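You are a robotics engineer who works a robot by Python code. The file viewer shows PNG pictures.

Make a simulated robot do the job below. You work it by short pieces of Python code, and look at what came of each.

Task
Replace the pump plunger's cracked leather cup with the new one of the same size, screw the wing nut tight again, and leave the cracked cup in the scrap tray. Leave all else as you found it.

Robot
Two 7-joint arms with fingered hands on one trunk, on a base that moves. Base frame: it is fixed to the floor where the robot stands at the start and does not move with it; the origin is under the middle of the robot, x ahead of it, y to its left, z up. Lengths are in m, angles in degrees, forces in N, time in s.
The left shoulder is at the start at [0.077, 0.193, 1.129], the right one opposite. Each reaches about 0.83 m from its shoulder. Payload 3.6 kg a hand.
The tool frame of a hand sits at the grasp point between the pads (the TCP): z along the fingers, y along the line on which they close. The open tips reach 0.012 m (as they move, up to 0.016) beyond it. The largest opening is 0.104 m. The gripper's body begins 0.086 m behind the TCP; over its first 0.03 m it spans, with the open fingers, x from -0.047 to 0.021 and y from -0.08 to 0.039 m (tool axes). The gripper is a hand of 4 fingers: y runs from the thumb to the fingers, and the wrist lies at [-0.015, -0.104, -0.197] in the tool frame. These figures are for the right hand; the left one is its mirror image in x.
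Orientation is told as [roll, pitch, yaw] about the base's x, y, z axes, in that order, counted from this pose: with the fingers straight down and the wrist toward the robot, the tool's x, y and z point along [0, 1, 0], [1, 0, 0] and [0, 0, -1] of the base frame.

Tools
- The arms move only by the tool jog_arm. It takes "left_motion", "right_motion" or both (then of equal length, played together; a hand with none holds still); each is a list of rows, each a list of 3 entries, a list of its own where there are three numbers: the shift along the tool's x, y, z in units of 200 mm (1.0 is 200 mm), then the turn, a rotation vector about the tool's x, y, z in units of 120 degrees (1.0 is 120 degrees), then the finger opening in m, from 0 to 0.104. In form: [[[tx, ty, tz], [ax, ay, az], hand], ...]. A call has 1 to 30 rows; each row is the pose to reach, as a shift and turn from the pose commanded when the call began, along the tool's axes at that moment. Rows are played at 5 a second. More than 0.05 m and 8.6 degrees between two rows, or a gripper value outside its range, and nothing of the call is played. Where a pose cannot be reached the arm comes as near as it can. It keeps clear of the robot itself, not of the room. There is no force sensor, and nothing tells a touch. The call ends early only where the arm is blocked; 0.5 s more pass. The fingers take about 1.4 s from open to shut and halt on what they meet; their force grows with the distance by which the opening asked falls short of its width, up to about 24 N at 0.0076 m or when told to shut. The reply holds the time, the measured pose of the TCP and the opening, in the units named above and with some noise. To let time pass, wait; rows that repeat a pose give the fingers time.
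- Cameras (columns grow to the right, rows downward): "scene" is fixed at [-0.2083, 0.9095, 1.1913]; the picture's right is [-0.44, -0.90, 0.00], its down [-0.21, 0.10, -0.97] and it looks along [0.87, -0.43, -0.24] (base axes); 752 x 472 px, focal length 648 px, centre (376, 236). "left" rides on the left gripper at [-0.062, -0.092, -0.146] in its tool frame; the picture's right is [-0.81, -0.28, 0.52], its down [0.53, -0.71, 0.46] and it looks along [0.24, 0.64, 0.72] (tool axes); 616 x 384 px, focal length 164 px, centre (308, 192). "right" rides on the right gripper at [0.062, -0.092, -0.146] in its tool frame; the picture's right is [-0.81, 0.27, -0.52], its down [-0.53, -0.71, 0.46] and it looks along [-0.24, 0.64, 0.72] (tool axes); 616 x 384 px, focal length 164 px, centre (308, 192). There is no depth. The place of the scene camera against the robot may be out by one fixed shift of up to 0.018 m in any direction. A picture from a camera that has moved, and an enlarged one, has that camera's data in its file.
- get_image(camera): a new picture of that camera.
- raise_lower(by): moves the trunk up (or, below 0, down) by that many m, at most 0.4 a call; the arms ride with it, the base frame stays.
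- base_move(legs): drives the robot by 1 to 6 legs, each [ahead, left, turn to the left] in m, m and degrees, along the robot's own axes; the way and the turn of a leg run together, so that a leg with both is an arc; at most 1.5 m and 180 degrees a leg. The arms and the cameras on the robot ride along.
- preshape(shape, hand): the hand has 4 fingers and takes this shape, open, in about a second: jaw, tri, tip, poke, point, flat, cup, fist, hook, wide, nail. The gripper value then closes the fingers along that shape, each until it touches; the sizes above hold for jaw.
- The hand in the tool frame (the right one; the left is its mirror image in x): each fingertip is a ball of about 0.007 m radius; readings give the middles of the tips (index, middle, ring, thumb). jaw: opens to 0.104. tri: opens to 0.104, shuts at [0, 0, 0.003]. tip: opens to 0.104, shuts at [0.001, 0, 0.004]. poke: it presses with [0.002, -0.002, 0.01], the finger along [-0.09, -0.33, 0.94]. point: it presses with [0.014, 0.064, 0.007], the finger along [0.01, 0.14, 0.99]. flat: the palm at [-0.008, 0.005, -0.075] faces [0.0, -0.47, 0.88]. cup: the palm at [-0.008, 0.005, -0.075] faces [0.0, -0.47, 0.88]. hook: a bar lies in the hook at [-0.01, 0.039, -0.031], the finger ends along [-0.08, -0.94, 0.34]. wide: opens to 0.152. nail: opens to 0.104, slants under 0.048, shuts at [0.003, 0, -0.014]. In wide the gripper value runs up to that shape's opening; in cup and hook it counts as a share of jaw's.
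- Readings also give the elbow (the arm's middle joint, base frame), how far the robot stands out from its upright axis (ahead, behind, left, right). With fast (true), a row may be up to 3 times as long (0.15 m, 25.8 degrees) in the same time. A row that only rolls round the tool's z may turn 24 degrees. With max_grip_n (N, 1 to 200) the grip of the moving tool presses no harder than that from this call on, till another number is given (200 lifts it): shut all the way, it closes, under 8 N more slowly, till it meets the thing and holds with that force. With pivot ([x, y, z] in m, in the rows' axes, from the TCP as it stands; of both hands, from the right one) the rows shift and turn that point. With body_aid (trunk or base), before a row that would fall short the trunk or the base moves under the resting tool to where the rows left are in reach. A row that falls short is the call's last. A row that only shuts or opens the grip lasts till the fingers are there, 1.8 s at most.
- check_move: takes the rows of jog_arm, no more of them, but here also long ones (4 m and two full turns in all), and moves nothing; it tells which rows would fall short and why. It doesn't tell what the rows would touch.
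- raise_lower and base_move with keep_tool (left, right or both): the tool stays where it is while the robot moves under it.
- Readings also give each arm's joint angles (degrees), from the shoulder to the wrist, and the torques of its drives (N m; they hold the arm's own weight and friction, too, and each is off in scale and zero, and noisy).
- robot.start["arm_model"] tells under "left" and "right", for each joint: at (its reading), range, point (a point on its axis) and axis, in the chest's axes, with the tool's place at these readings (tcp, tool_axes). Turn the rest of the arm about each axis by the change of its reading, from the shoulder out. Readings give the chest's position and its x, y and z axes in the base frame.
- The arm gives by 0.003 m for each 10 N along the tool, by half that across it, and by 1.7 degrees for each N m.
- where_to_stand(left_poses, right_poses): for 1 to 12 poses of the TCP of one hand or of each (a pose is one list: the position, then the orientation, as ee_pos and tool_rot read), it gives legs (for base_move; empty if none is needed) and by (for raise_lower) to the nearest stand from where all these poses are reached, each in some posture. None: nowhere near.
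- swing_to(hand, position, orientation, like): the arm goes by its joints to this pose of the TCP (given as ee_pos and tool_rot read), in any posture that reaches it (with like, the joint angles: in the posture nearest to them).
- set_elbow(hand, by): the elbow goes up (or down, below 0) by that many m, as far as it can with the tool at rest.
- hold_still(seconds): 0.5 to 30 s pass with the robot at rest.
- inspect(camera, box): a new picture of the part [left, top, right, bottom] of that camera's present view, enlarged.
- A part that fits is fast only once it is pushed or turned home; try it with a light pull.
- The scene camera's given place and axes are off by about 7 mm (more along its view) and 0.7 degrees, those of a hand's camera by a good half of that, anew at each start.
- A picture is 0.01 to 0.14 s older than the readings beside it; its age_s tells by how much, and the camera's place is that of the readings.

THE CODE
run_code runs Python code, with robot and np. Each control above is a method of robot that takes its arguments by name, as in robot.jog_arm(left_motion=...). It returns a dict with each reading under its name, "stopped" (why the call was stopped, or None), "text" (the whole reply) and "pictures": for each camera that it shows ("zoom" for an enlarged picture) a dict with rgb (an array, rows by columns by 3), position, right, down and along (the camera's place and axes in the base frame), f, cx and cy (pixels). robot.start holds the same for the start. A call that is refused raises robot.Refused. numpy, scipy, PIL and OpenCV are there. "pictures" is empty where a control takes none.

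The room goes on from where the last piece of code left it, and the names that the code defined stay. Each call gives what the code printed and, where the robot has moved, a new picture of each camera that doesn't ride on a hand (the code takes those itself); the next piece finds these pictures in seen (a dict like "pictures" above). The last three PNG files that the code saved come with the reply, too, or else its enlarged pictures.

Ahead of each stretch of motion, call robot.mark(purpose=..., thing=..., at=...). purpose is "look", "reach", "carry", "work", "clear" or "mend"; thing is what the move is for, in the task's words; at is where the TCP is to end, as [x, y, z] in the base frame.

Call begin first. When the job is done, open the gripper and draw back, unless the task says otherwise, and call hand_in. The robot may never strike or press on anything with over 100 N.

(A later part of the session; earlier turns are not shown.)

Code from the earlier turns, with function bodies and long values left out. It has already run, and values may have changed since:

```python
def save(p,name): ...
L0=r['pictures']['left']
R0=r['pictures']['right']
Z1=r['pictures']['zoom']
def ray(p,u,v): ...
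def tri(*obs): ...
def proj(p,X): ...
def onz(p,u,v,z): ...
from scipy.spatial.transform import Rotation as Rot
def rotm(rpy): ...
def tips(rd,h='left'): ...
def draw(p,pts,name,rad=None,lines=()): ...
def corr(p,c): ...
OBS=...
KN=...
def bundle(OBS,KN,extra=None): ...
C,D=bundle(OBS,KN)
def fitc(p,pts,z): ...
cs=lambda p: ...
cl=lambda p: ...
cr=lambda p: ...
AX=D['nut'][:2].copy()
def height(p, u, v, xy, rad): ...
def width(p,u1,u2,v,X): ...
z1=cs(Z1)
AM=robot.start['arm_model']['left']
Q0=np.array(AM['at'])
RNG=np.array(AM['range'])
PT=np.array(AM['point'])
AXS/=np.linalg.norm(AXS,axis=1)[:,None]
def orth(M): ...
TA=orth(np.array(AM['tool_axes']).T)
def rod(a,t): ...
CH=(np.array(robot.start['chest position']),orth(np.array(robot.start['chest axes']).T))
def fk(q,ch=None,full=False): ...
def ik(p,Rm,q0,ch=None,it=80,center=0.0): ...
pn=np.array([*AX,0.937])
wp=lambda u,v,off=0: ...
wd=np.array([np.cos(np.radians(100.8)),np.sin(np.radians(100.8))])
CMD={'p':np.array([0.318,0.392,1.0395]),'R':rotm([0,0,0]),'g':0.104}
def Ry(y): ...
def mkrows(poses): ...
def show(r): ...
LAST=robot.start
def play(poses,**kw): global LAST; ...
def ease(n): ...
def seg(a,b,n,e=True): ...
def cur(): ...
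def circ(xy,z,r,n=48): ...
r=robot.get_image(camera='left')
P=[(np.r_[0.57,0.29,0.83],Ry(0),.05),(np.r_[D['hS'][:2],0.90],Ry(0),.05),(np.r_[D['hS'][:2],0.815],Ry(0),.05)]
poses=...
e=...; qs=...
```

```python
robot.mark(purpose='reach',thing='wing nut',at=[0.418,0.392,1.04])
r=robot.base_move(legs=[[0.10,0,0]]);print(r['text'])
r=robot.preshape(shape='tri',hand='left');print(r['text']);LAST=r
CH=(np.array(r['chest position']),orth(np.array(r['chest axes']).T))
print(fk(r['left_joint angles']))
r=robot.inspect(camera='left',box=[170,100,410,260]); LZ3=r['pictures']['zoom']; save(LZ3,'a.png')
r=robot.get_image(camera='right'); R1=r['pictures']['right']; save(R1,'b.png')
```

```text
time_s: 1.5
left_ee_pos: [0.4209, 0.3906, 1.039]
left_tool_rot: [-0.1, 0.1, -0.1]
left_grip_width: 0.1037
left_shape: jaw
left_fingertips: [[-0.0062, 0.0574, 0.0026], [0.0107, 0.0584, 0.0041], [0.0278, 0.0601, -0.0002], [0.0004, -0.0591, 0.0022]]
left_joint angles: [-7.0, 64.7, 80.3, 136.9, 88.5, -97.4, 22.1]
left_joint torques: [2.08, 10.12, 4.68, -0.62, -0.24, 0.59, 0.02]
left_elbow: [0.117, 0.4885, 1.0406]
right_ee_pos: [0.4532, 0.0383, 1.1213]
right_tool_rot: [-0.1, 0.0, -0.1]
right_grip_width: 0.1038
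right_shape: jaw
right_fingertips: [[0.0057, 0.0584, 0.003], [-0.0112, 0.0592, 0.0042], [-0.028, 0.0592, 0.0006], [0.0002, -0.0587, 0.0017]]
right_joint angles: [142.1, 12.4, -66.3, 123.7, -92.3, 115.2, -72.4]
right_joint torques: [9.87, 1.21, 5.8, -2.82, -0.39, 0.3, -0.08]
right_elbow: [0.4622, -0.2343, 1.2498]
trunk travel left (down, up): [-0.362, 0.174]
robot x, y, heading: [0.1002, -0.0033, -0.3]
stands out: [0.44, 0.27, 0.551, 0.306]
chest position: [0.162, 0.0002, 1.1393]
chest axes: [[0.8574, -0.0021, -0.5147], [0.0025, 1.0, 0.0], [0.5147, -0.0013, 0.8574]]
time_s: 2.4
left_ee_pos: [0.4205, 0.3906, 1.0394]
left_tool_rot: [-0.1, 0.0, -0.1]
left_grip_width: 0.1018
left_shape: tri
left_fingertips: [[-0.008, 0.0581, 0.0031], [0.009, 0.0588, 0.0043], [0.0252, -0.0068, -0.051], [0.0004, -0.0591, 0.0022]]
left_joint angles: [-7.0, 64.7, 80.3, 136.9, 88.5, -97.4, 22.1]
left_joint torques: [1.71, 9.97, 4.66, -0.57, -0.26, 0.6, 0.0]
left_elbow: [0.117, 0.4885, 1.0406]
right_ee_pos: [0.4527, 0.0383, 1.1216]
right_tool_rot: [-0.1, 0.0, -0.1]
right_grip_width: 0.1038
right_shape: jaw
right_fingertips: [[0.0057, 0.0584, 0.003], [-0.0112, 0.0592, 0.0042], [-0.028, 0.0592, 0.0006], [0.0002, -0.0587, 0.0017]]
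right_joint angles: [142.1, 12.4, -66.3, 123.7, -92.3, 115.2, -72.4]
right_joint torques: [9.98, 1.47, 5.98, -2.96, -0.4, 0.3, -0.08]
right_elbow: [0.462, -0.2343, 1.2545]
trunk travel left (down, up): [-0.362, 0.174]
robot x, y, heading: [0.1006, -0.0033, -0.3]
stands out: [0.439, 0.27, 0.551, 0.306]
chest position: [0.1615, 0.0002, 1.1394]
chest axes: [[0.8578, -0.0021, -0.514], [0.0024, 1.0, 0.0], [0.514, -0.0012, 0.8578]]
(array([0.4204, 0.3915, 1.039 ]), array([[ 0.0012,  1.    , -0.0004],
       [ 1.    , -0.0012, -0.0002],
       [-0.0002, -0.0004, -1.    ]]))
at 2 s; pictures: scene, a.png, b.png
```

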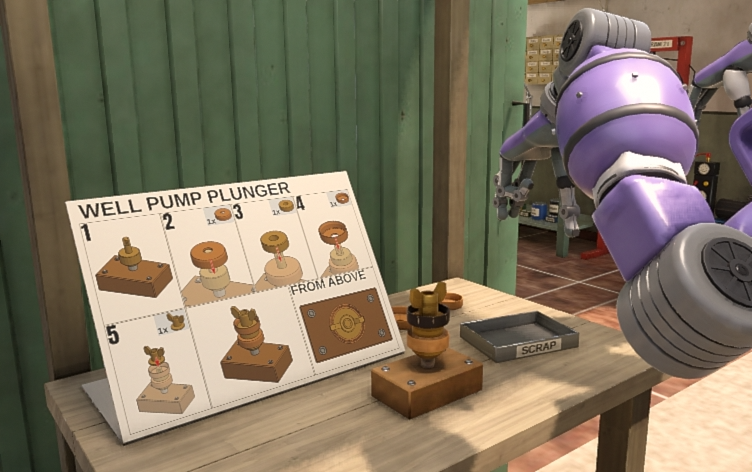

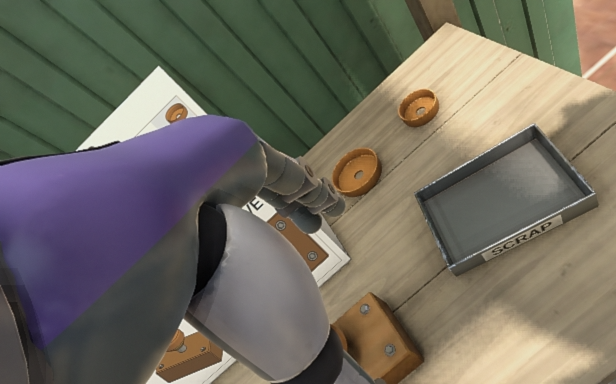

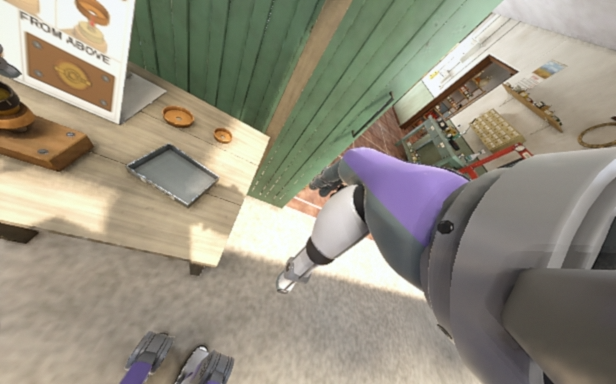

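```python
CMD.update(p=np.array([0.4207,0.3906,1.0392]),R=rotm([-0.07,0.04,-0.12]),g=0.104)
def bez(a,mid,b,n):
    out=[];rv=Rot.from_matrix(a[1].T@b[1]).as_rotvec();ctrl=[np.array(a[0])]+[np.array(m) for m in mid]+[np.array(b[0])]
    for s in ease(n):
        c=list(ctrl)
        while len(c)>1: c=[(1-s)*c[i]+s*c[i+1] for i in range(len(c)-1)]
        out.append((c[0],a[1]@Rot.from_rotvec(rv*s).as_matrix(),a[2]+s*(b[2]-a[2])))
    return out
tgt=np.r_[AX,0.972]
robot.mark(purpose='reach',thing='wing nut',at=[float(AX[0]),float(AX[1]),0.937])
r=play(bez(cur(),[np.r_[AX,1.03]],(tgt,Ry(11),0.046),8))
T=tips(r);print(T)
def zoom(cam,box): return robot.inspect(camera=cam,box=box)['pictures']['zoom']
SA=zoom('scene',[365,225,491,345]); draw(cs(SA),T,'a.png',0.007)
LA=zoom('left',[245,170,375,270]); draw(cl(LA),T,'b.png',0.007,[circ(AX,0.9425,0.0125),circ(AX,.9195,.028)])
```

```text
t 4.5 stopped None | pos [0.4864, 0.5075, 0.9714] rot [0.0, 0.0, 11.0] w 0.0486 | cmd [0.4875 0.5071 0.972 ]
  tips [[-0.0103, 0.0313, 0.0038], [0.0092, 0.0314, 0.004], [0.025, -0.0076, -0.0554], [-0.0003, -0.0331, 0.0039]]
  q [-10.1, 65.9, 65.3, 115.0, 72.9, -80.7, 12.9] tq [2.62, 10.71, 6.49, 1.83, -0.2, 0.63, -0.03]
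[[0.5191 0.5034 0.9676]
 [0.5155 0.5225 0.9674]
 [0.4742 0.5306 1.0268]
 [0.454  0.5009 0.9675]]
at 5 s; pictures: scene, a.png, b.png
```

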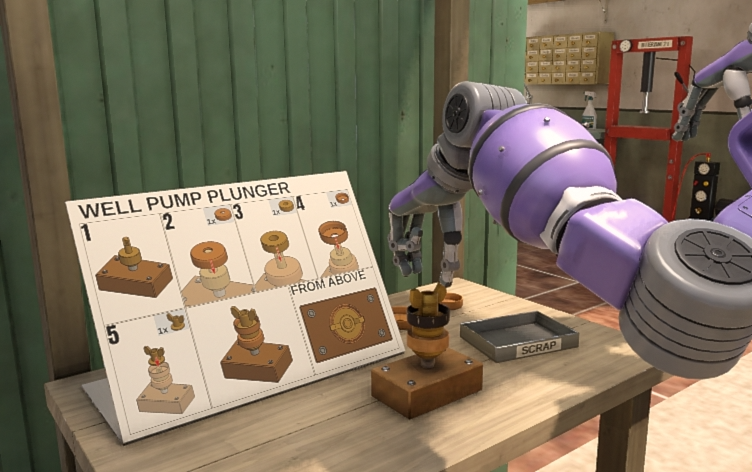

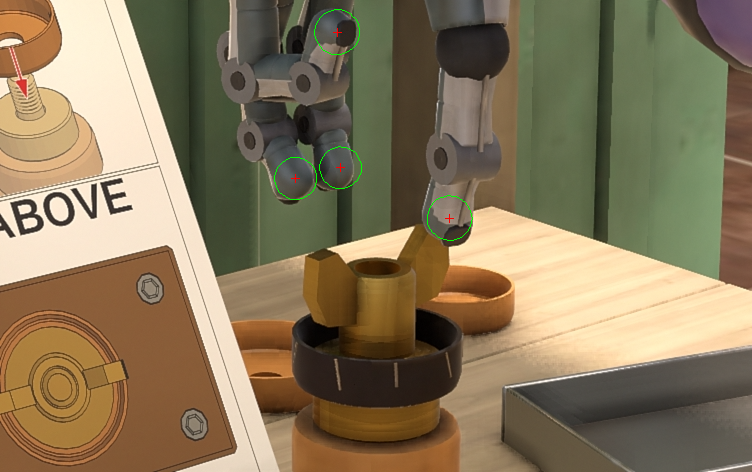

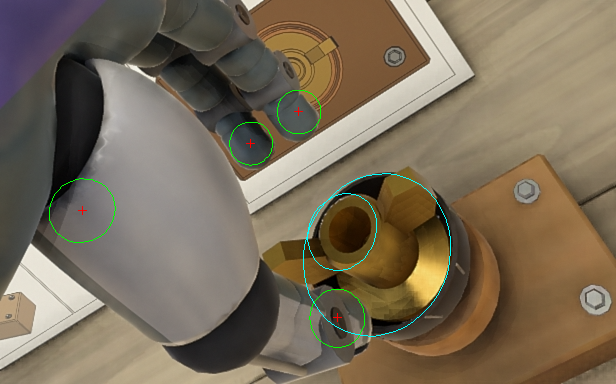

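```python
OBS['nut'].append(('l',LA,352,230));OBS['bB'].append(('l',LA,595,298));OBS['bD'].append(('l',LA,526,190))
OBS['hS'].append(('l',LZ3,419,108));OBS['hL'].append(('l',LZ3,359,173));OBS['t3'].append(('l',LZ3,534,125));OBS['t4'].append(('l',LZ3,416,193));OBS['t2'].append(('l',LZ3,596,195));OBS['t1'].append(('l',LZ3,450,266))
OBS['bB'].append(('l',LZ3,390,349));OBS['bD'].append(('l',LZ3,365,308));OBS['tc'].append(('l',LZ3,448,23))
KN+=[('s',SA,338,167,T[0],1),('s',SA,293,178,T[1],1),('s',SA,448,218,T[3],1),('l',LA,295,114,T[0],1),('l',LA,248,141,T[1],1.5)]
C,D=bundle(OBS,KN)
AX=D['nut'][:2].copy()
draw(cl(LA),T,'b.png',0.007,[circ(AX,D['nut'][2],0.0125),circ(AX,D['nut'][2]-.023,.028)])
draw(cs(SA),T,'a.png',0.007,[circ(AX,D['nut'][2],0.0125),circ(AX,D['nut'][2]-.023,.028)])
print(LA['position'], np.array(r['left_ee_pos'])+rotm(r['left_tool_rot'])@[-0.062,-0.092,-0.146])
```

```text
cost 50.03540146288204 190
s [-0.0042 -0.019   0.0029] [ 0.2521 -0.5042  0.4643]
l [-0.0003  0.0011  0.0011] [ 0.5676  0.4707 -0.1593]
r [ 0.0008 -0.0004 -0.0003] [-0.0445  0.1159 -0.2125]
t1 [0.5277 0.3656 0.8236] [0.0012 0.001  0.0014]
t2 [0.5157 0.2184 0.8237] [0.0013 0.0012 0.0014]
t3 [0.623  0.2113 0.8235] [0.0017 0.0013 0.0015]
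t4 [0.6337 0.358  0.8234] [0.0015 0.001  0.0014]
bA [0.4554 0.5485 0.842 ] [0.0012 0.0011 0.0011]
bB [0.474  0.45   0.8421] [0.001  0.0008 0.001 ]
bD [0.5247 0.4603 0.842 ] [0.0011 0.0008 0.0011]
nut [0.4892 0.504  0.9406] [0.0009 0.0007 0.001 ]
w1 [0.4853 0.5289 0.9505] [0.0011 0.001  0.0009]
w2 [0.4945 0.4811 0.9504] [0.0011 0.001  0.0009]
hL [0.74   0.4146 0.8012] [0.0021 0.0012 0.0019]
hS [0.778  0.2948 0.8012] [0.0024 0.0013 0.002 ]
tc [0.9191 0.1806 0.7978] [0.0041 0.0017 0.003 ]
[0.4086 0.4278 1.1173] [0.4079 0.4291 1.1174]
at 5 s; pictures: b.png, a.png
```

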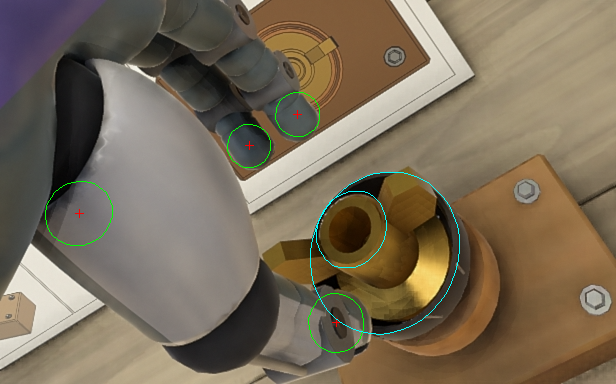

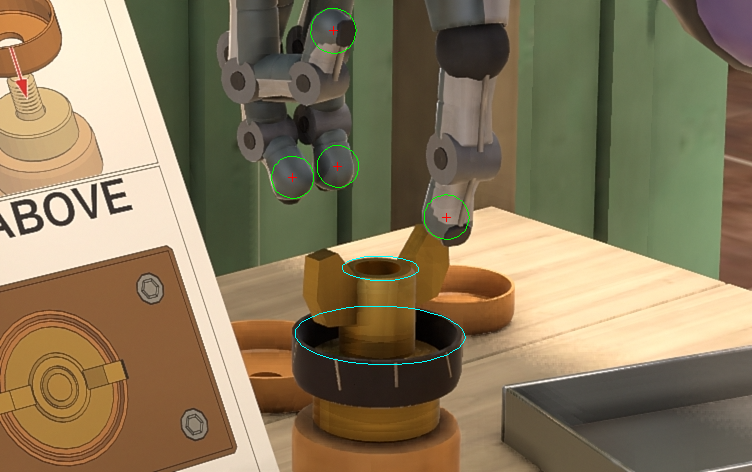

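```python
AXc=np.array([0.4893,0.5042]) # commanded axis
ZG=0.938
robot.mark(purpose='reach',thing='wing nut',at=[*map(float,AXc),ZG])
g=(np.r_[AXc,ZG],Ry(11),0.040)
r=play(seg(cur(),g,4)+[(g[0],g[1],0.0)])
T=tips(r);print(T)
SB=zoom('scene',[370,262,496,341]); draw(cs(SB),T,'a.png',0.007)
LB=zoom('left',[245,160,375,260]); draw(cl(LB),T,'b.png',0.007)
```

```text
t 7.0 stopped None | pos [0.489, 0.506, 0.9364] rot [0.1, 0.0, 10.9] w 0.0163 | cmd [0.4893 0.5042 0.938 ]
  tips [[-0.0091, 0.0134, 0.0038], [0.009, 0.014, 0.004], [0.0254, -0.007, -0.0568], [0.0001, -0.0166, 0.003]]
  q [-12.4, 64.0, 61.2, 115.6, 70.2, -74.9, 13.2] tq [2.81, 10.24, 7.05, 2.42, 0.0, 0.66, -0.01]
[[0.5039 0.4996 0.9326]
 [0.501  0.5175 0.9324]
 [0.4773 0.5295 0.9932]
 [0.4727 0.503  0.9334]]
at 7 s; pictures: scene, a.png, b.png
```

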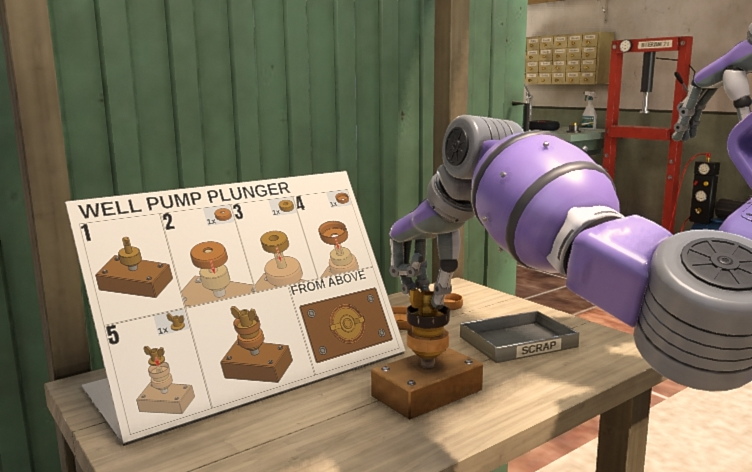

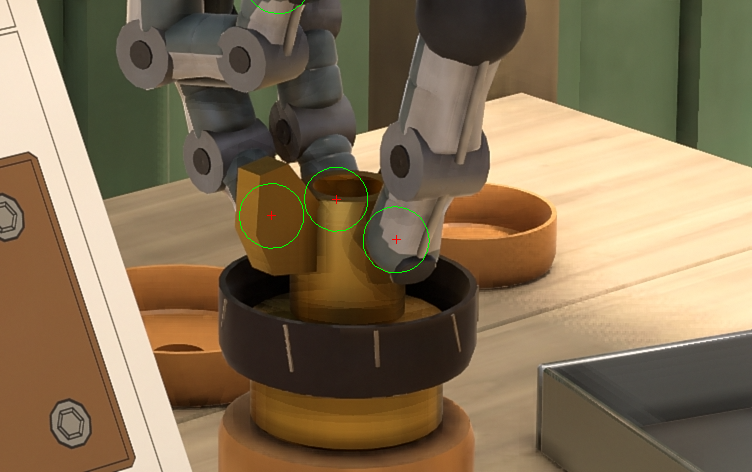

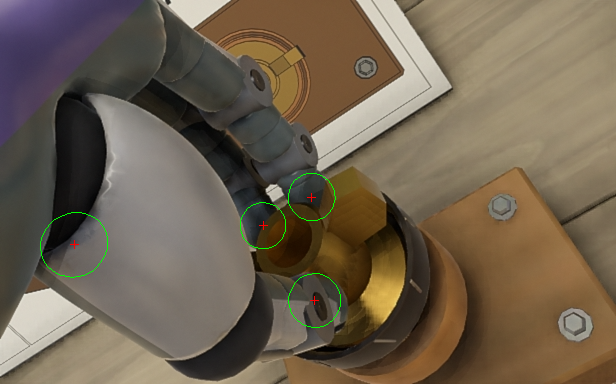

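```python
AXc=np.array([0.4893,0.5042])
def turn(y0,y1,z0,z1,g,n,xy=None):
    xy=AXc if xy is None else xy
    return [(np.r_[xy,z0+s*(z1-z0)],Ry(y0+s*(y1-y0)),g) for s in ease(n)]
robot.mark(purpose='work',thing='wing nut',at=[*map(float,AXc),ZG+.001])
r=play(turn(11,131,ZG,ZG+.001,0.0,12))
T=tips(r);print(T)
SB=zoom('scene',[370,262,496,341]); draw(cs(SB),T,'a.png',0.007)
LB=zoom('left',[245,160,375,260]); draw(cl(LB),T,'b.png',0.007)
```

```text
t 9.8 stopped None | pos [0.4888, 0.5039, 0.9364] rot [0.0, -0.2, 130.8] w 0.0127 | cmd [0.4893 0.5042 0.939 ]
  tips [[-0.0104, 0.0127, 0.0038], [0.0111, 0.0127, 0.003], [0.0247, -0.0039, -0.0661], [0.0, -0.0161, 0.0031]]
  q [-17.2, 105.4, 41.4, 100.3, 80.4, -113.2, 149.2] tq [9.79, 9.17, 6.23, -2.02, -1.05, -0.97, 0.19]
[[0.4884 0.5203 0.9326]
 [0.4721 0.5063 0.9334]
 [0.4728 0.4846 1.0025]
 [0.4993 0.4917 0.9332]]
at 10 s; pictures: scene, a.png, b.png
```

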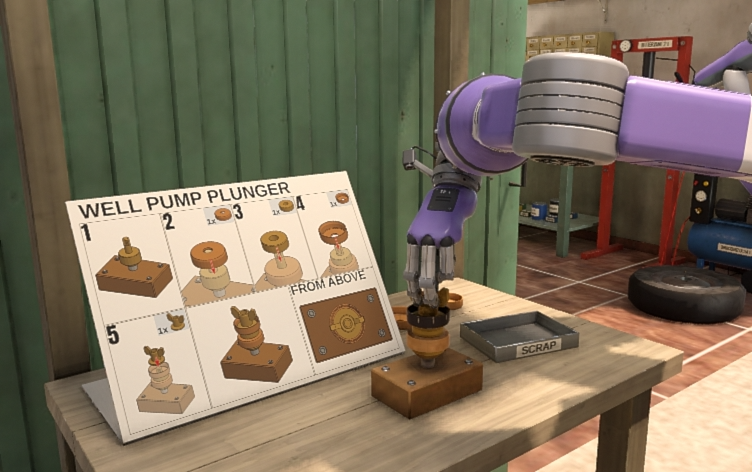

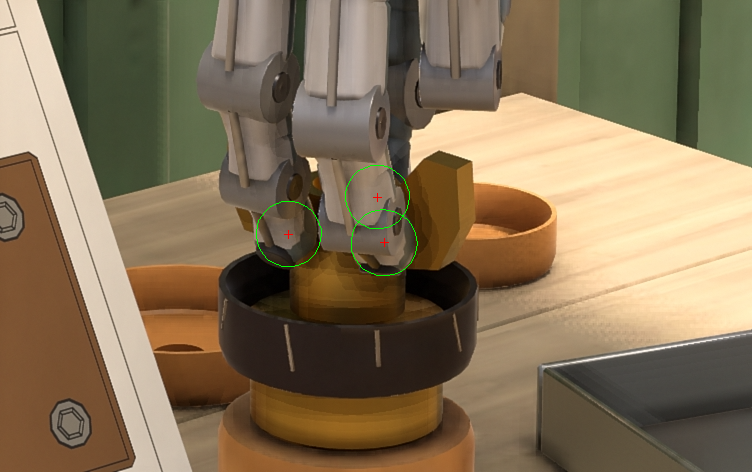

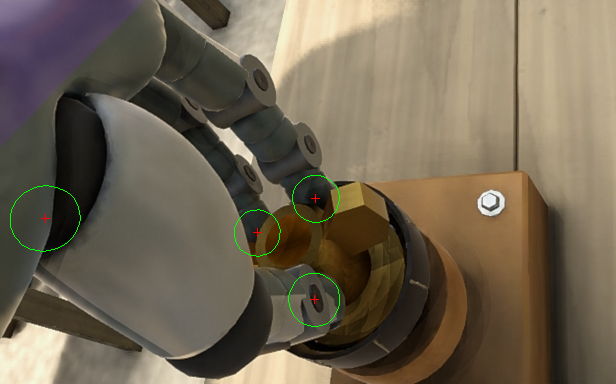

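```python
WP=np.array([(0.0125,-0.0165),(0.0237,-0.0143),(0.0285,-0.0042),(0.0277,0.009),(0.0213,0.0102),(0.0125,0.0005)]) # (r, z rel. to barrel top)
def nutlines(xy,ztop,phi,Rn=np.eye(3)):
    L=[];c=np.r_[xy,ztop]
    for a in (phi,phi+180):
        d=np.array([np.cos(np.radians(a)),np.sin(np.radians(a)),0]);n=np.array([-d[1],d[0],0])
        F=[np.array([d*r_+np.array([0,0,z_])+s*n*0.0036 for r_,z_ in list(WP)+[WP[0]]]) for s in (1,-1)]
        L+=F+[np.array([F[0][i],F[1][i]]) for i in (1,2,3,4)]
    L+=[circ([0,0],0,.0125),circ([0,0],0,.0075),circ([0,0],-.0277,.0125)]
    return [c+l@Rn.T for l in L]
# axis as the scene camera sees it (fixed reference for relative measures)
z1=cs(Z1);AS=onz(z1,351.5,108,0.9408)[:2];print(AS)
draw(z1,[],'a.png',lines=nutlines(AS,0.9408,100.8))
X=onz(cl(LB),347,197,0.9510);print(np.degrees(np.arctan2(*(X[:2]-onz(cl(LB),290,237,0.9413)[:2])[::-1])))
draw(cs(SB),[],'b.png',lines=nutlines(AS,0.9408,215))
r=robot.inspect(camera='left',box=[265,195,345,245]);save(r['pictures']['zoom'],'c.png')
```

```text
[0.4896 0.5049]
28.26616546234169
at 10 s; pictures: a.png, b.png, c.png
```

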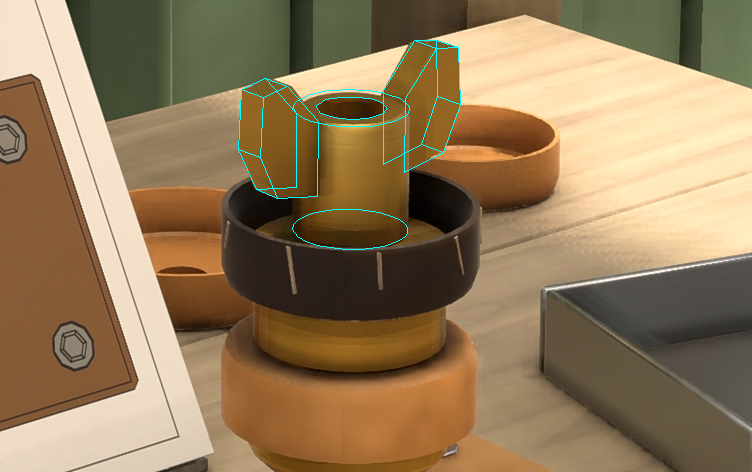

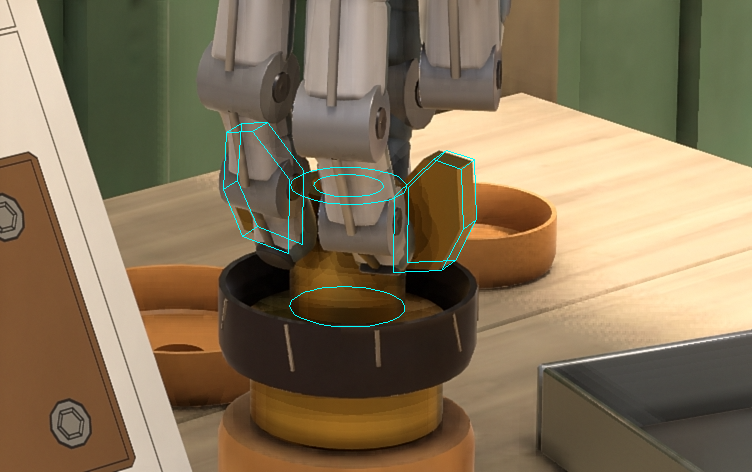

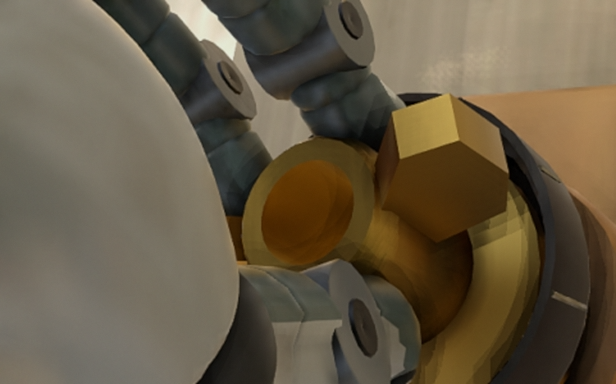

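```python
def mkrows(poses):
    rows=[];prev=np.zeros(3)
    for p,Rm,g in poses:
        t=CMD['R'].T@(np.array(p)-CMD['p'])/0.2
        a=Rot.from_matrix(CMD['R'].T@Rm).as_rotvec(degrees=True);n=np.linalg.norm(a)
        if n>1e-6:
            alt=a*(n-360)/n
            if np.linalg.norm(alt-prev)<np.linalg.norm(a-prev): a=alt
        prev=a
        rows.append([[float(x) for x in t],[float(x) for x in a/120],float(g)])
    return rows
def regrip(y0,y1,z0,z1,n=11,gopen=0.07,gshut=0.0):
    P=[(np.r_[AXc,z0],Ry(y0),0.032)]
    for (p,Rm,_),s in zip(turn(y0,y1,z0,z1,0,n),ease(n)):
        left=abs(y1-y0)*(1-s)
        P.append((p,Rm,gopen if left>30 else 0.04+(gopen-0.04)*left/30))
    P.append((np.r_[AXc,z1],Ry(y1),gshut))
    return P
robot.mark(purpose='work',thing='wing nut',at=[*map(float,AXc),ZG+.001])
r=play(regrip(131,-60,ZG+.001,ZG+.001))
SB0=zoom('scene',[370,262,496,341]); draw(cs(SB0),[],'a.png',lines=nutlines(AS,0.9413,210))
```

```text
t 15.3 stopped None | pos [0.4881, 0.5049, 0.9392] rot [0.0, -0.3, -59.9] w 0.0156 | cmd [0.4893 0.5042 0.939 ]
  tips [[-0.0093, 0.0132, 0.0026], [0.0104, 0.0137, 0.0033], [0.0248, -0.0069, -0.0596], [-0.0014, -0.0176, 0.004]]
  q [3.9, 79.5, 39.7, 81.9, 114.6, -89.6, -71.4] tq [6.3, 14.8, 7.54, 2.03, 0.86, 0.61, -0.04]
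at 15 s; pictures: scene, a.png
```

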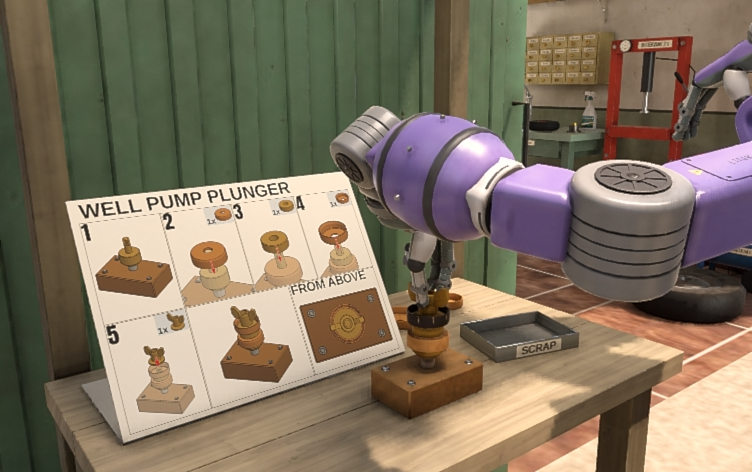

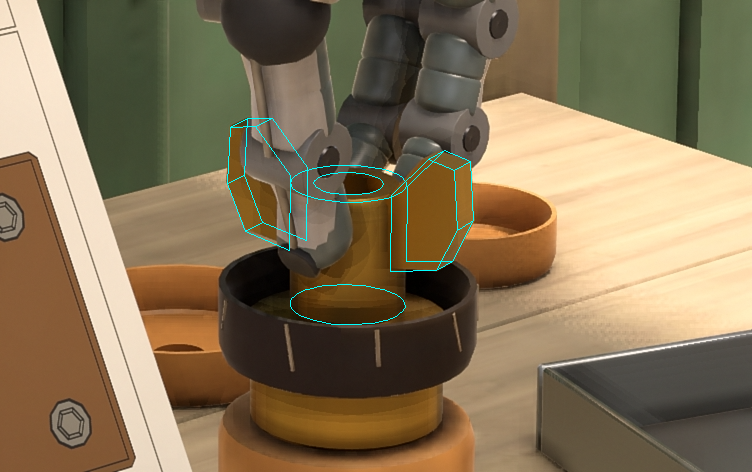

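```python
robot.mark(purpose='work',thing='wing nut',at=[*map(float,AXc),ZG+.003])
r=play(turn(-60,120,ZG+.001,ZG+.003,0.0,12))
SB=zoom('scene',[370,262,496,341]); draw(cs(SB),[],'a.png',lines=nutlines(AS,0.9422,210))
LB=zoom('left',[255,190,355,252]); save(LB,'b.png')
```

```text
t 18.1 stopped None | pos [0.4898, 0.5051, 0.9411] rot [-0.4, -0.6, 119.8] w 0.0143 | cmd [0.4893 0.5042 0.941 ]
  tips [[-0.0093, 0.0132, 0.0026], [0.0072, 0.0141, 0.0037], [0.025, -0.0048, -0.0661], [0.0013, -0.0175, 0.0033]]
  q [-11.3, 102.9, 36.1, 105.9, 74.2, -110.8, 141.1] tq [9.14, 10.14, 6.23, -1.2, -0.51, -1.64, 0.01]
at 18 s; pictures: scene, a.png, b.png
```

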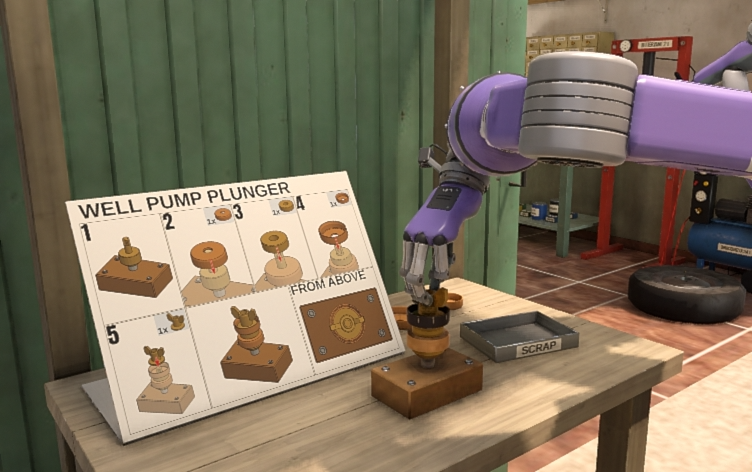

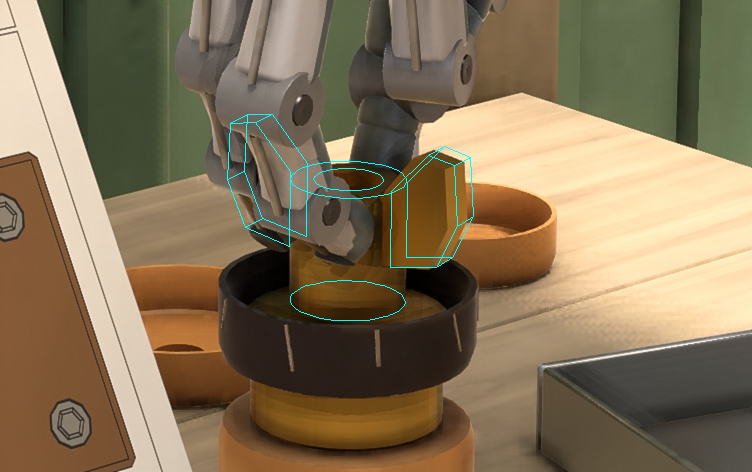

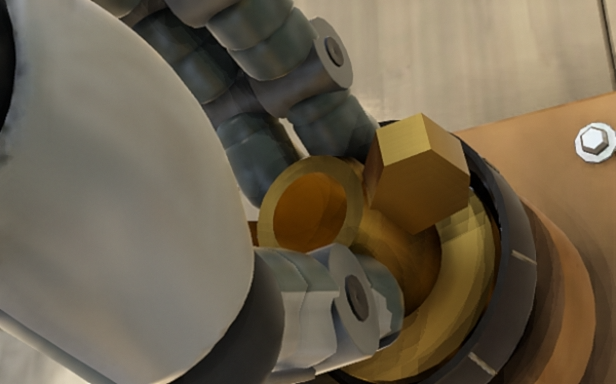

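```python
import cv2
from scipy.ndimage import map_coordinates, gaussian_filter
def fitnut(p,phi0,z0,xy=None,dphi=14,dz=0.003):
    xy=AS if xy is None else xy
    im=np.asarray(p['rgb']).astype(float);q=cs(p)
    G=[(gaussian_filter(im[...,c],1.2,order=(0,1)),gaussian_filter(im[...,c],1.2,order=(1,0))) for c in range(3)]
    best=[]
    for phi in np.arange(phi0-dphi,phi0+dphi+.1,1.0):
        Ls=nutlines(xy,0,phi)[:12];A=np.concatenate([l[:-1] for l in Ls]);B=np.concatenate([l[1:] for l in Ls])
        s=np.linspace(.1,.9,7)[:,None,None];Pm=(A+s*(B-A)).reshape(-1,3);Dm=np.tile(B-A,(7,1))
        for z in np.arange(z0-dz,z0+dz,0.0001):
            u=proj(q,Pm+[0,0,z]);t=proj(q,Pm+[0,0,z]+Dm*.01)-u;w=np.linalg.norm(t,axis=1);t/=w[:,None]
            g=np.sqrt(sum((map_coordinates(gx,[u[:,1]-.5,u[:,0]-.5],order=1)*-t[:,1]+map_coordinates(gy,[u[:,1]-.5,u[:,0]-.5],order=1)*t[:,0])**2 for gx,gy in G))
            best.append(((np.sqrt(g)*w).sum()/w.sum(),phi,z))
    return max(best)
print(fitnut(Z1,101,0.9408),fitnut(SB0,210,0.9413),fitnut(SB,205,0.942))
def stroke_off(ya,yb,zg,up=0.0022):
    robot.mark(purpose='work',thing='wing nut',at=[*map(float,AXc),zg+up])
    y0=LAST['left_tool_rot'][2]
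    play(regrip(YAW,ya,CMD['p'][2],zg)+turn(ya,yb,zg,zg+up,0.0,12))
YAW=120
stroke_off(-67,120,0.940)
SB=zoom('scene',[370,262,496,341]);f=fitnut(SB,203,0.943);print(f); draw(cs(SB),[],'a.png',lines=nutlines(AS,f[2],f[1]))
LB=zoom('left',[255,190,355,252]); save(LB,'b.png')
```

```text
(np.float64(2.5616041867466537), np.float64(101.0), np.float64(0.9410999999999996)) (np.float64(2.3438423837815634), np.float64(211.0), np.float64(0.9414999999999997)) (np.float64(2.334897176935867), np.float64(203.0), np.float64(0.9422999999999996))
t 25.6 stopped None | pos [0.4896, 0.5037, 0.941] rot [-0.1, -0.3, 120.2] w 0.0146 | cmd [0.4893 0.5042 0.9422]
  tips [[-0.01, 0.0127, 0.0029], [0.0088, 0.0147, 0.0035], [0.025, -0.0048, -0.0661], [0.0004, -0.0162, 0.0023]]
  q [-8.3, 104.0, 33.0, 105.6, 75.9, -110.2, 141.2] tq [9.72, 10.29, 6.86, -1.16, -0.85, -0.86, 0.04]
(np.float64(2.4356885223190377), np.float64(199.0), np.float64(0.9431999999999996))
at 26 s; pictures: scene, a.png, b.png
```

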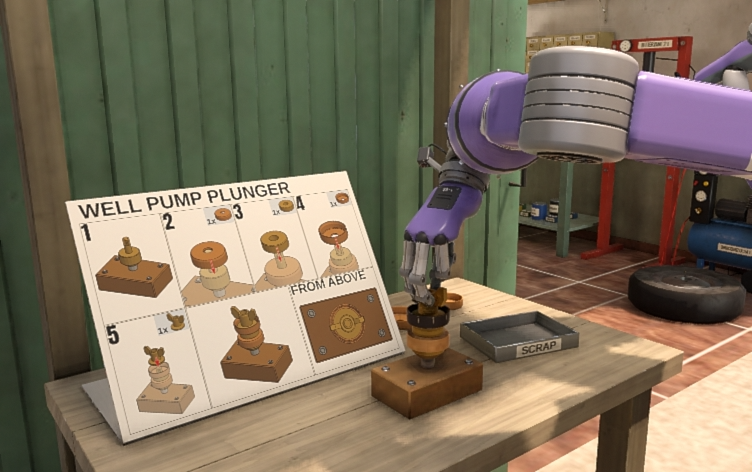

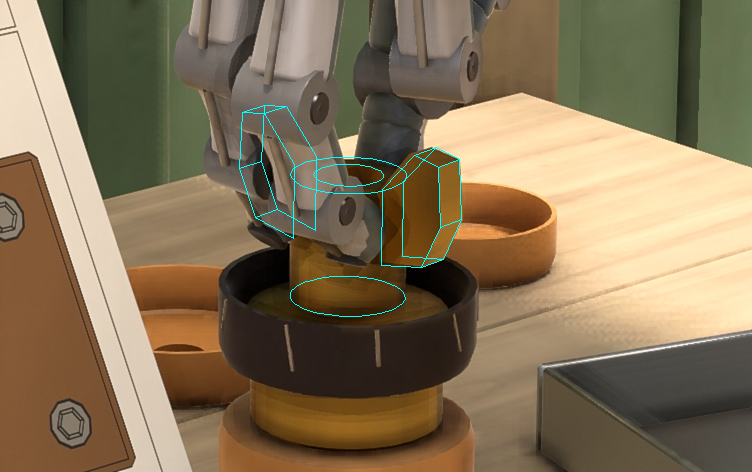

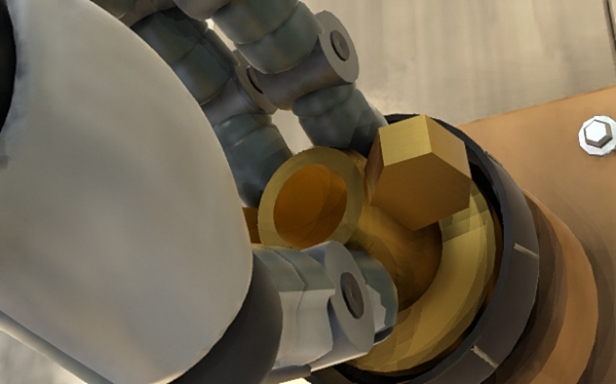

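```python
PHI,ZN=f[1],f[2];TOT=458;YAW=120
def off_once():
    global PHI,ZN,TOT,YAW,SB
    ya=PHI-270+3;zg=ZN-0.0025
    stroke_off(ya,120,zg,0.003);YAW=120
    SB=zoom('scene',[370,262,496,341]);f=fitnut(SB,200,ZN+0.0015)
    d=180+f[1]-PHI;rise=f[2]-ZN;TOT+=d;PHI,ZN=f[1],f[2]
    print('fit',f,'turned',d,'rise',rise,'total',TOT)
    draw(cs(SB),[],'a.png',lines=nutlines(AS,f[2],f[1]))
    return rise<0.0013 and rise>0.0004 and f[0]>2.1
for i in range(2):
    if not off_once():break
LB=zoom('left',[255,190,355,252]); save(LB,'b.png')
```

```text
t 33.5 stopped None | pos [0.4885, 0.5037, 0.9423] rot [-0.1, -0.3, 120.0] w 0.014 | cmd [0.4893 0.5042 0.9437]
  tips [[-0.0089, 0.014, 0.0039], [0.0108, 0.0118, 0.0023], [0.025, -0.0048, -0.0661], [-0.0007, -0.0159, 0.003]]
  q [-7.2, 104.0, 32.1, 105.8, 76.0, -110.3, 141.2] tq [11.2, 11.53, 7.68, -2.11, -1.92, -0.68, 0.29]
fit (np.float64(2.579543330846572), np.float64(202.0), np.float64(0.9439999999999993)) turned 183.0 rise 0.0007999999999996898 total 641.0
t 41.4 stopped None | pos [0.49, 0.5049, 0.9429] rot [-0.1, -0.2, 119.8] w 0.0134 | cmd [0.4893 0.5042 0.9445]
  tips [[-0.0077, 0.0131, 0.0044], [0.0076, 0.0157, 0.0042], [0.0257, -0.0049, -0.0652], [-0.0019, -0.0154, 0.003]]
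  q [-10.2, 103.2, 35.1, 105.7, 74.9, -110.6, 140.9] tq [8.58, 10.27, 6.12, -0.79, -0.07, -1.54, -0.06]
fit (np.float64(2.383022463231629), np.float64(203.0), np.float64(0.9453999999999989)) turned 181.0 rise 0.0013999999999996238 total 822.0
at 41 s; pictures: scene, a.png, b.png
```

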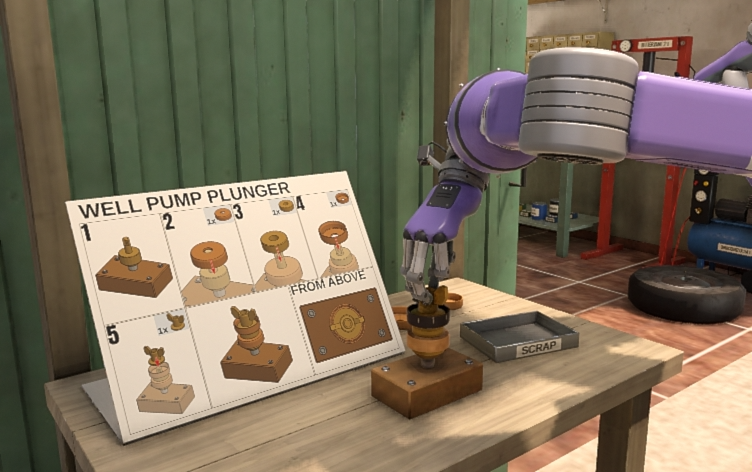

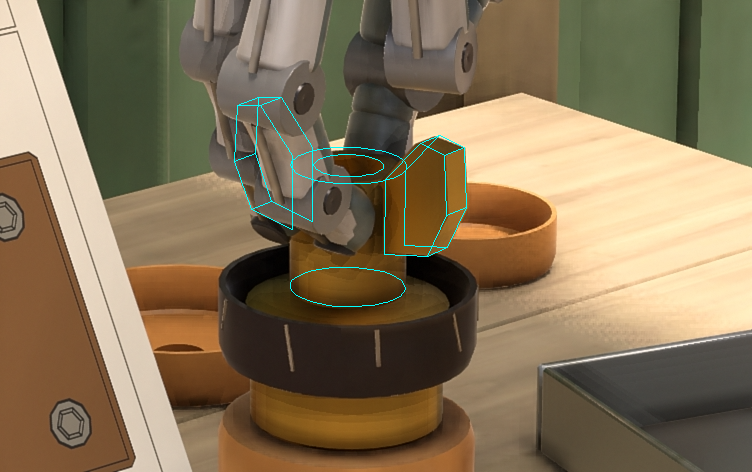

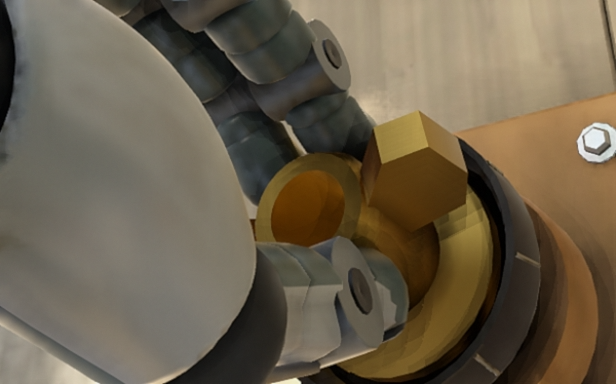

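```python
robot.mark(purpose='work',thing='wing nut',at=[*map(float,AXc),float(CMD['p'][2]+.003)])
r=play(seg(cur(),(CMD['p']+[0,0,.003],CMD['R'],0.0),2))
SB=zoom('scene',[370,262,496,341]);f=fitnut(SB,203,ZN+0.0015);print(f);draw(cs(SB),[],'a.png',lines=nutlines(AS,f[2],f[1]))
```

```text
t 41.9 stopped None | pos [0.49, 0.5049, 0.9434] rot [0.0, -0.2, 119.8] w 0.0131 | cmd [0.4893 0.5042 0.9475]
  tips [[-0.0077, 0.0131, 0.0044], [0.007, 0.0135, 0.0042], [0.0257, -0.0049, -0.0652], [-0.0019, -0.0154, 0.003]]
  q [-7.5, 104.0, 32.0, 105.7, 75.8, -109.9, 140.9] tq [11.21, 12.01, 7.17, -0.93, -0.56, -2.13, -0.03]
(np.float64(2.3266767018983945), np.float64(204.0), np.float64(0.9455999999999987))
at 42 s; pictures: scene, a.png
```

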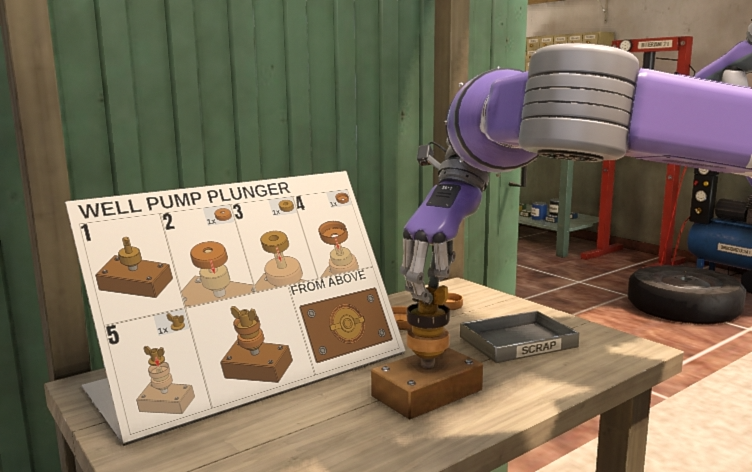

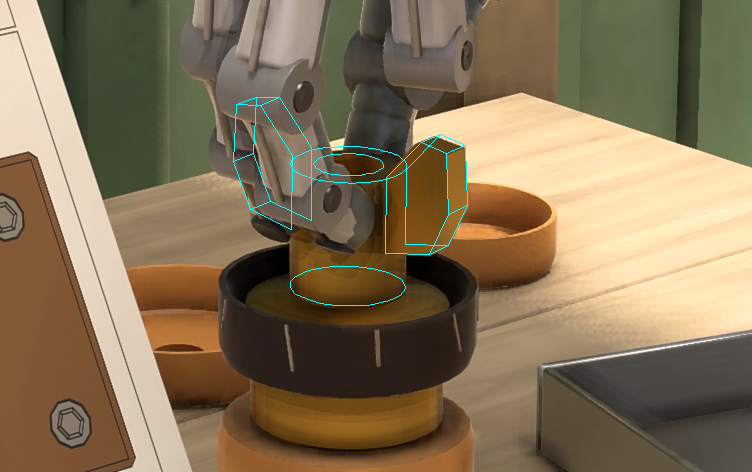

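```python
robot.mark(purpose='work',thing='wing nut',at=[*map(float,AXc),0.9425])
P=regrip(120,-64,0.9435,0.9425)
r=play(P)
SB0=zoom('scene',[370,262,496,341]);f=fitnut(SB0,203,0.945);print(f);draw(cs(SB0),[],'a.png',lines=nutlines(AS,f[2],f[1]))
LB=zoom('left',[255,190,355,252]); save(LB,'b.png')
```

```text
t 46.2 stopped None | pos [0.489, 0.5048, 0.9416] rot [0.1, 0.1, -64.1] w 0.018 | cmd [0.4893 0.5042 0.9425]
  tips [[-0.009, 0.0134, 0.0033], [0.0093, 0.0142, 0.0033], [0.0247, -0.0064, -0.0584], [-0.0004, -0.0171, 0.0025]]
  q [15.5, 79.4, 30.5, 80.1, 113.3, -93.9, -74.0] tq [6.14, 15.61, 7.25, 1.65, 0.74, 0.27, 0.0]
(np.float64(2.212723368600146), np.float64(204.0), np.float64(0.9452999999999996))
at 46 s; pictures: scene, a.png, b.png
```

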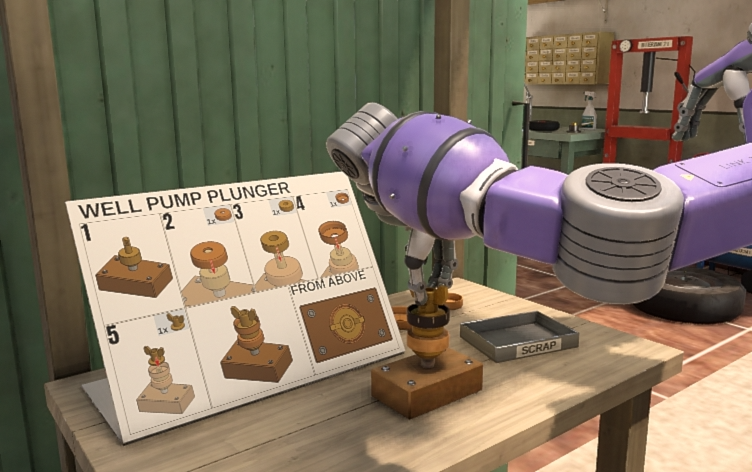

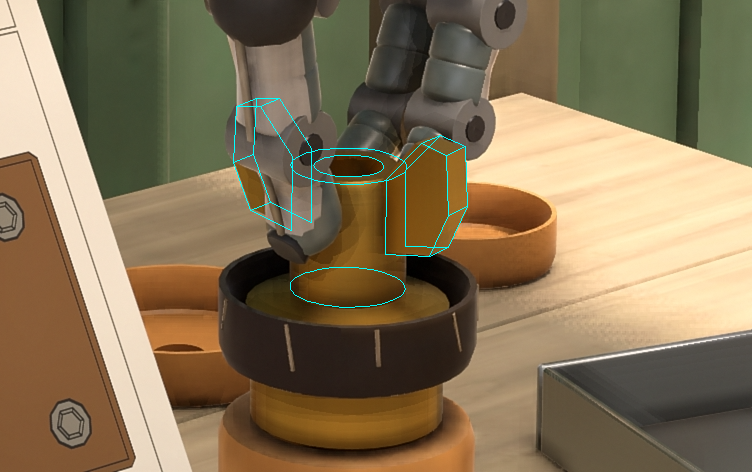

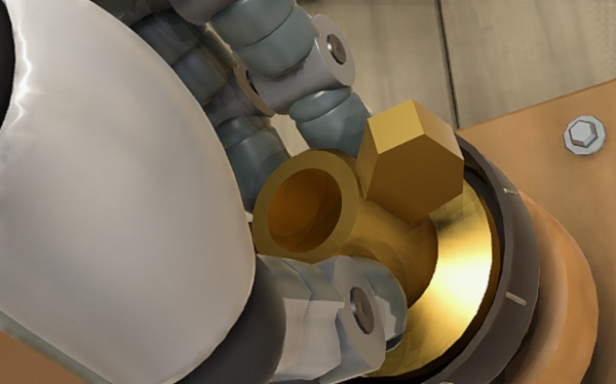

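```python
PHI,ZN=204,0.9453
robot.mark(purpose='work',thing='wing nut',at=[*map(float,AXc),0.9465])
r=play(turn(-64,120,0.9425,0.9465,0.0,12))
SB=zoom('scene',[370,262,496,341]);f=fitnut(SB,203,0.9475,dz=0.004);print(f);draw(cs(SB),[],'a.png',lines=nutlines(AS,f[2],f[1]))
LB=zoom('left',[255,190,355,252]); save(LB,'b.png')
```

```text
t 49.0 stopped None | pos [0.4893, 0.5049, 0.943] rot [-0.3, -0.5, 119.9] w 0.0141 | cmd [0.4893 0.5042 0.9465]
  tips [[-0.0109, 0.0119, 0.0037], [0.0093, 0.0142, 0.0033], [0.0254, -0.0046, -0.066], [-0.0008, -0.0177, 0.0013]]
  q [2.4, 109.9, 17.2, 105.9, 81.0, -103.2, 142.6] tq [11.15, 12.86, 6.59, -2.24, -0.69, -2.21, -0.03]
(np.float64(2.4104097267066886), np.float64(200.0), np.float64(0.9462999999999997))
at 49 s; pictures: scene, a.png, b.png
```

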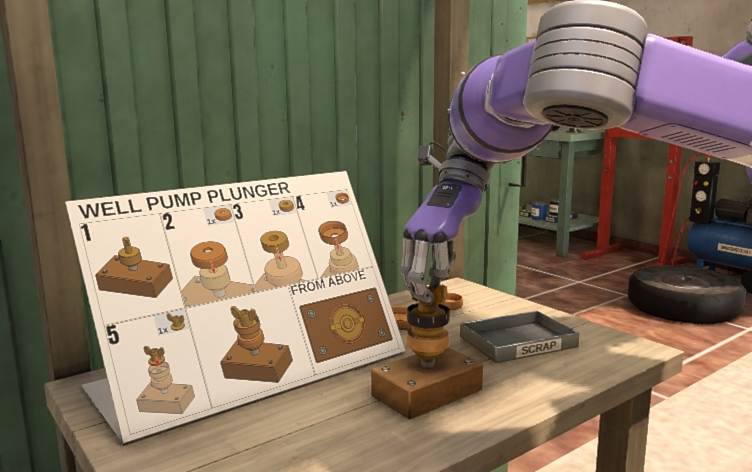

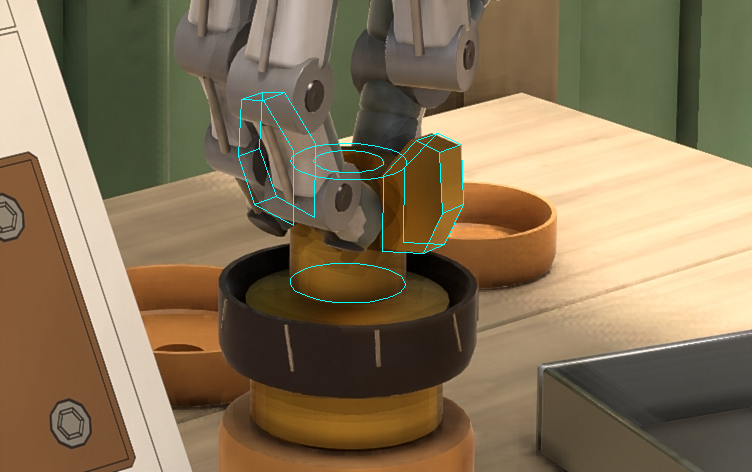

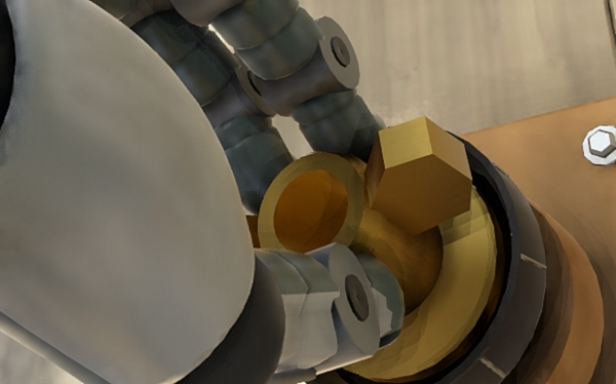

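```python
PHI,ZN,TOT,YAW=200,0.9463,998,120
def off_once():
    global PHI,ZN,TOT,YAW,SB
    ya=PHI-270+3;zg=ZN-0.0025
    robot.mark(purpose='work',thing='wing nut',at=[*map(float,AXc),zg+.0035])
    r=play(regrip(YAW,ya,zg+.0005,zg)+turn(ya,120,zg,zg+.0035,0.0,12));YAW=120
    SB=zoom('scene',[370,262,496,341]);f=fitnut(SB,200,ZN+0.002)
    d=180+f[1]-PHI;rise=f[2]-ZN;TOT+=d;PHI,ZN=f[1],f[2]
    print('fit',f,'turned',d,'rise',rise,'total',TOT)
    draw(cs(SB),[],'a.png',lines=nutlines(AS,f[2],f[1]))
    return 0.0004<rise<0.0013 and f[0]>2.1 and not r['stopped']
for i in range(2):
    if not off_once():break
LB=zoom('left',[255,190,355,252]); save(LB,'b.png')
```

```text
t 56.3 stopped None | pos [0.4908, 0.5045, 0.9449] rot [-0.3, 0.2, 120.3] w 0.0134 | cmd [0.4893 0.5042 0.9473]
  tips [[-0.0081, 0.0133, 0.0031], [0.0094, 0.0145, 0.0042], [0.0251, -0.0034, -0.0652], [-0.0008, -0.0159, 0.0029]]
  q [4.2, 111.8, 14.6, 105.4, 83.0, -101.4, 142.6] tq [10.27, 13.1, 6.48, -2.04, -0.59, -1.96, -0.03]
fit (np.float64(2.3208635225898804), np.float64(204.0), np.float64(0.9471999999999998)) turned 184.0 rise 0.0008999999999997899 total 1182.0
t 63.7 stopped None | pos [0.4903, 0.5052, 0.9445] rot [-0.3, -0.3, 120.0] w 0.0143 | cmd [0.4893 0.5042 0.9482]
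  tips [[-0.0089, 0.013, 0.0028], [0.0076, 0.0145, 0.0041], [0.0259, -0.0047, -0.0649], [0.0001, -0.0149, 0.0014]]
  q [3.7, 111.1, 15.9, 105.8, 82.2, -102.4, 142.6] tq [10.66, 13.18, 7.81, -2.23, -0.83, -0.36, 0.16]
fit (np.float64(2.472720902559292), np.float64(191.0), np.float64(0.9481999999999996)) turned 167.0 rise 0.0009999999999997788 total 1349.0
at 64 s; pictures: scene, a.png, b.png
```

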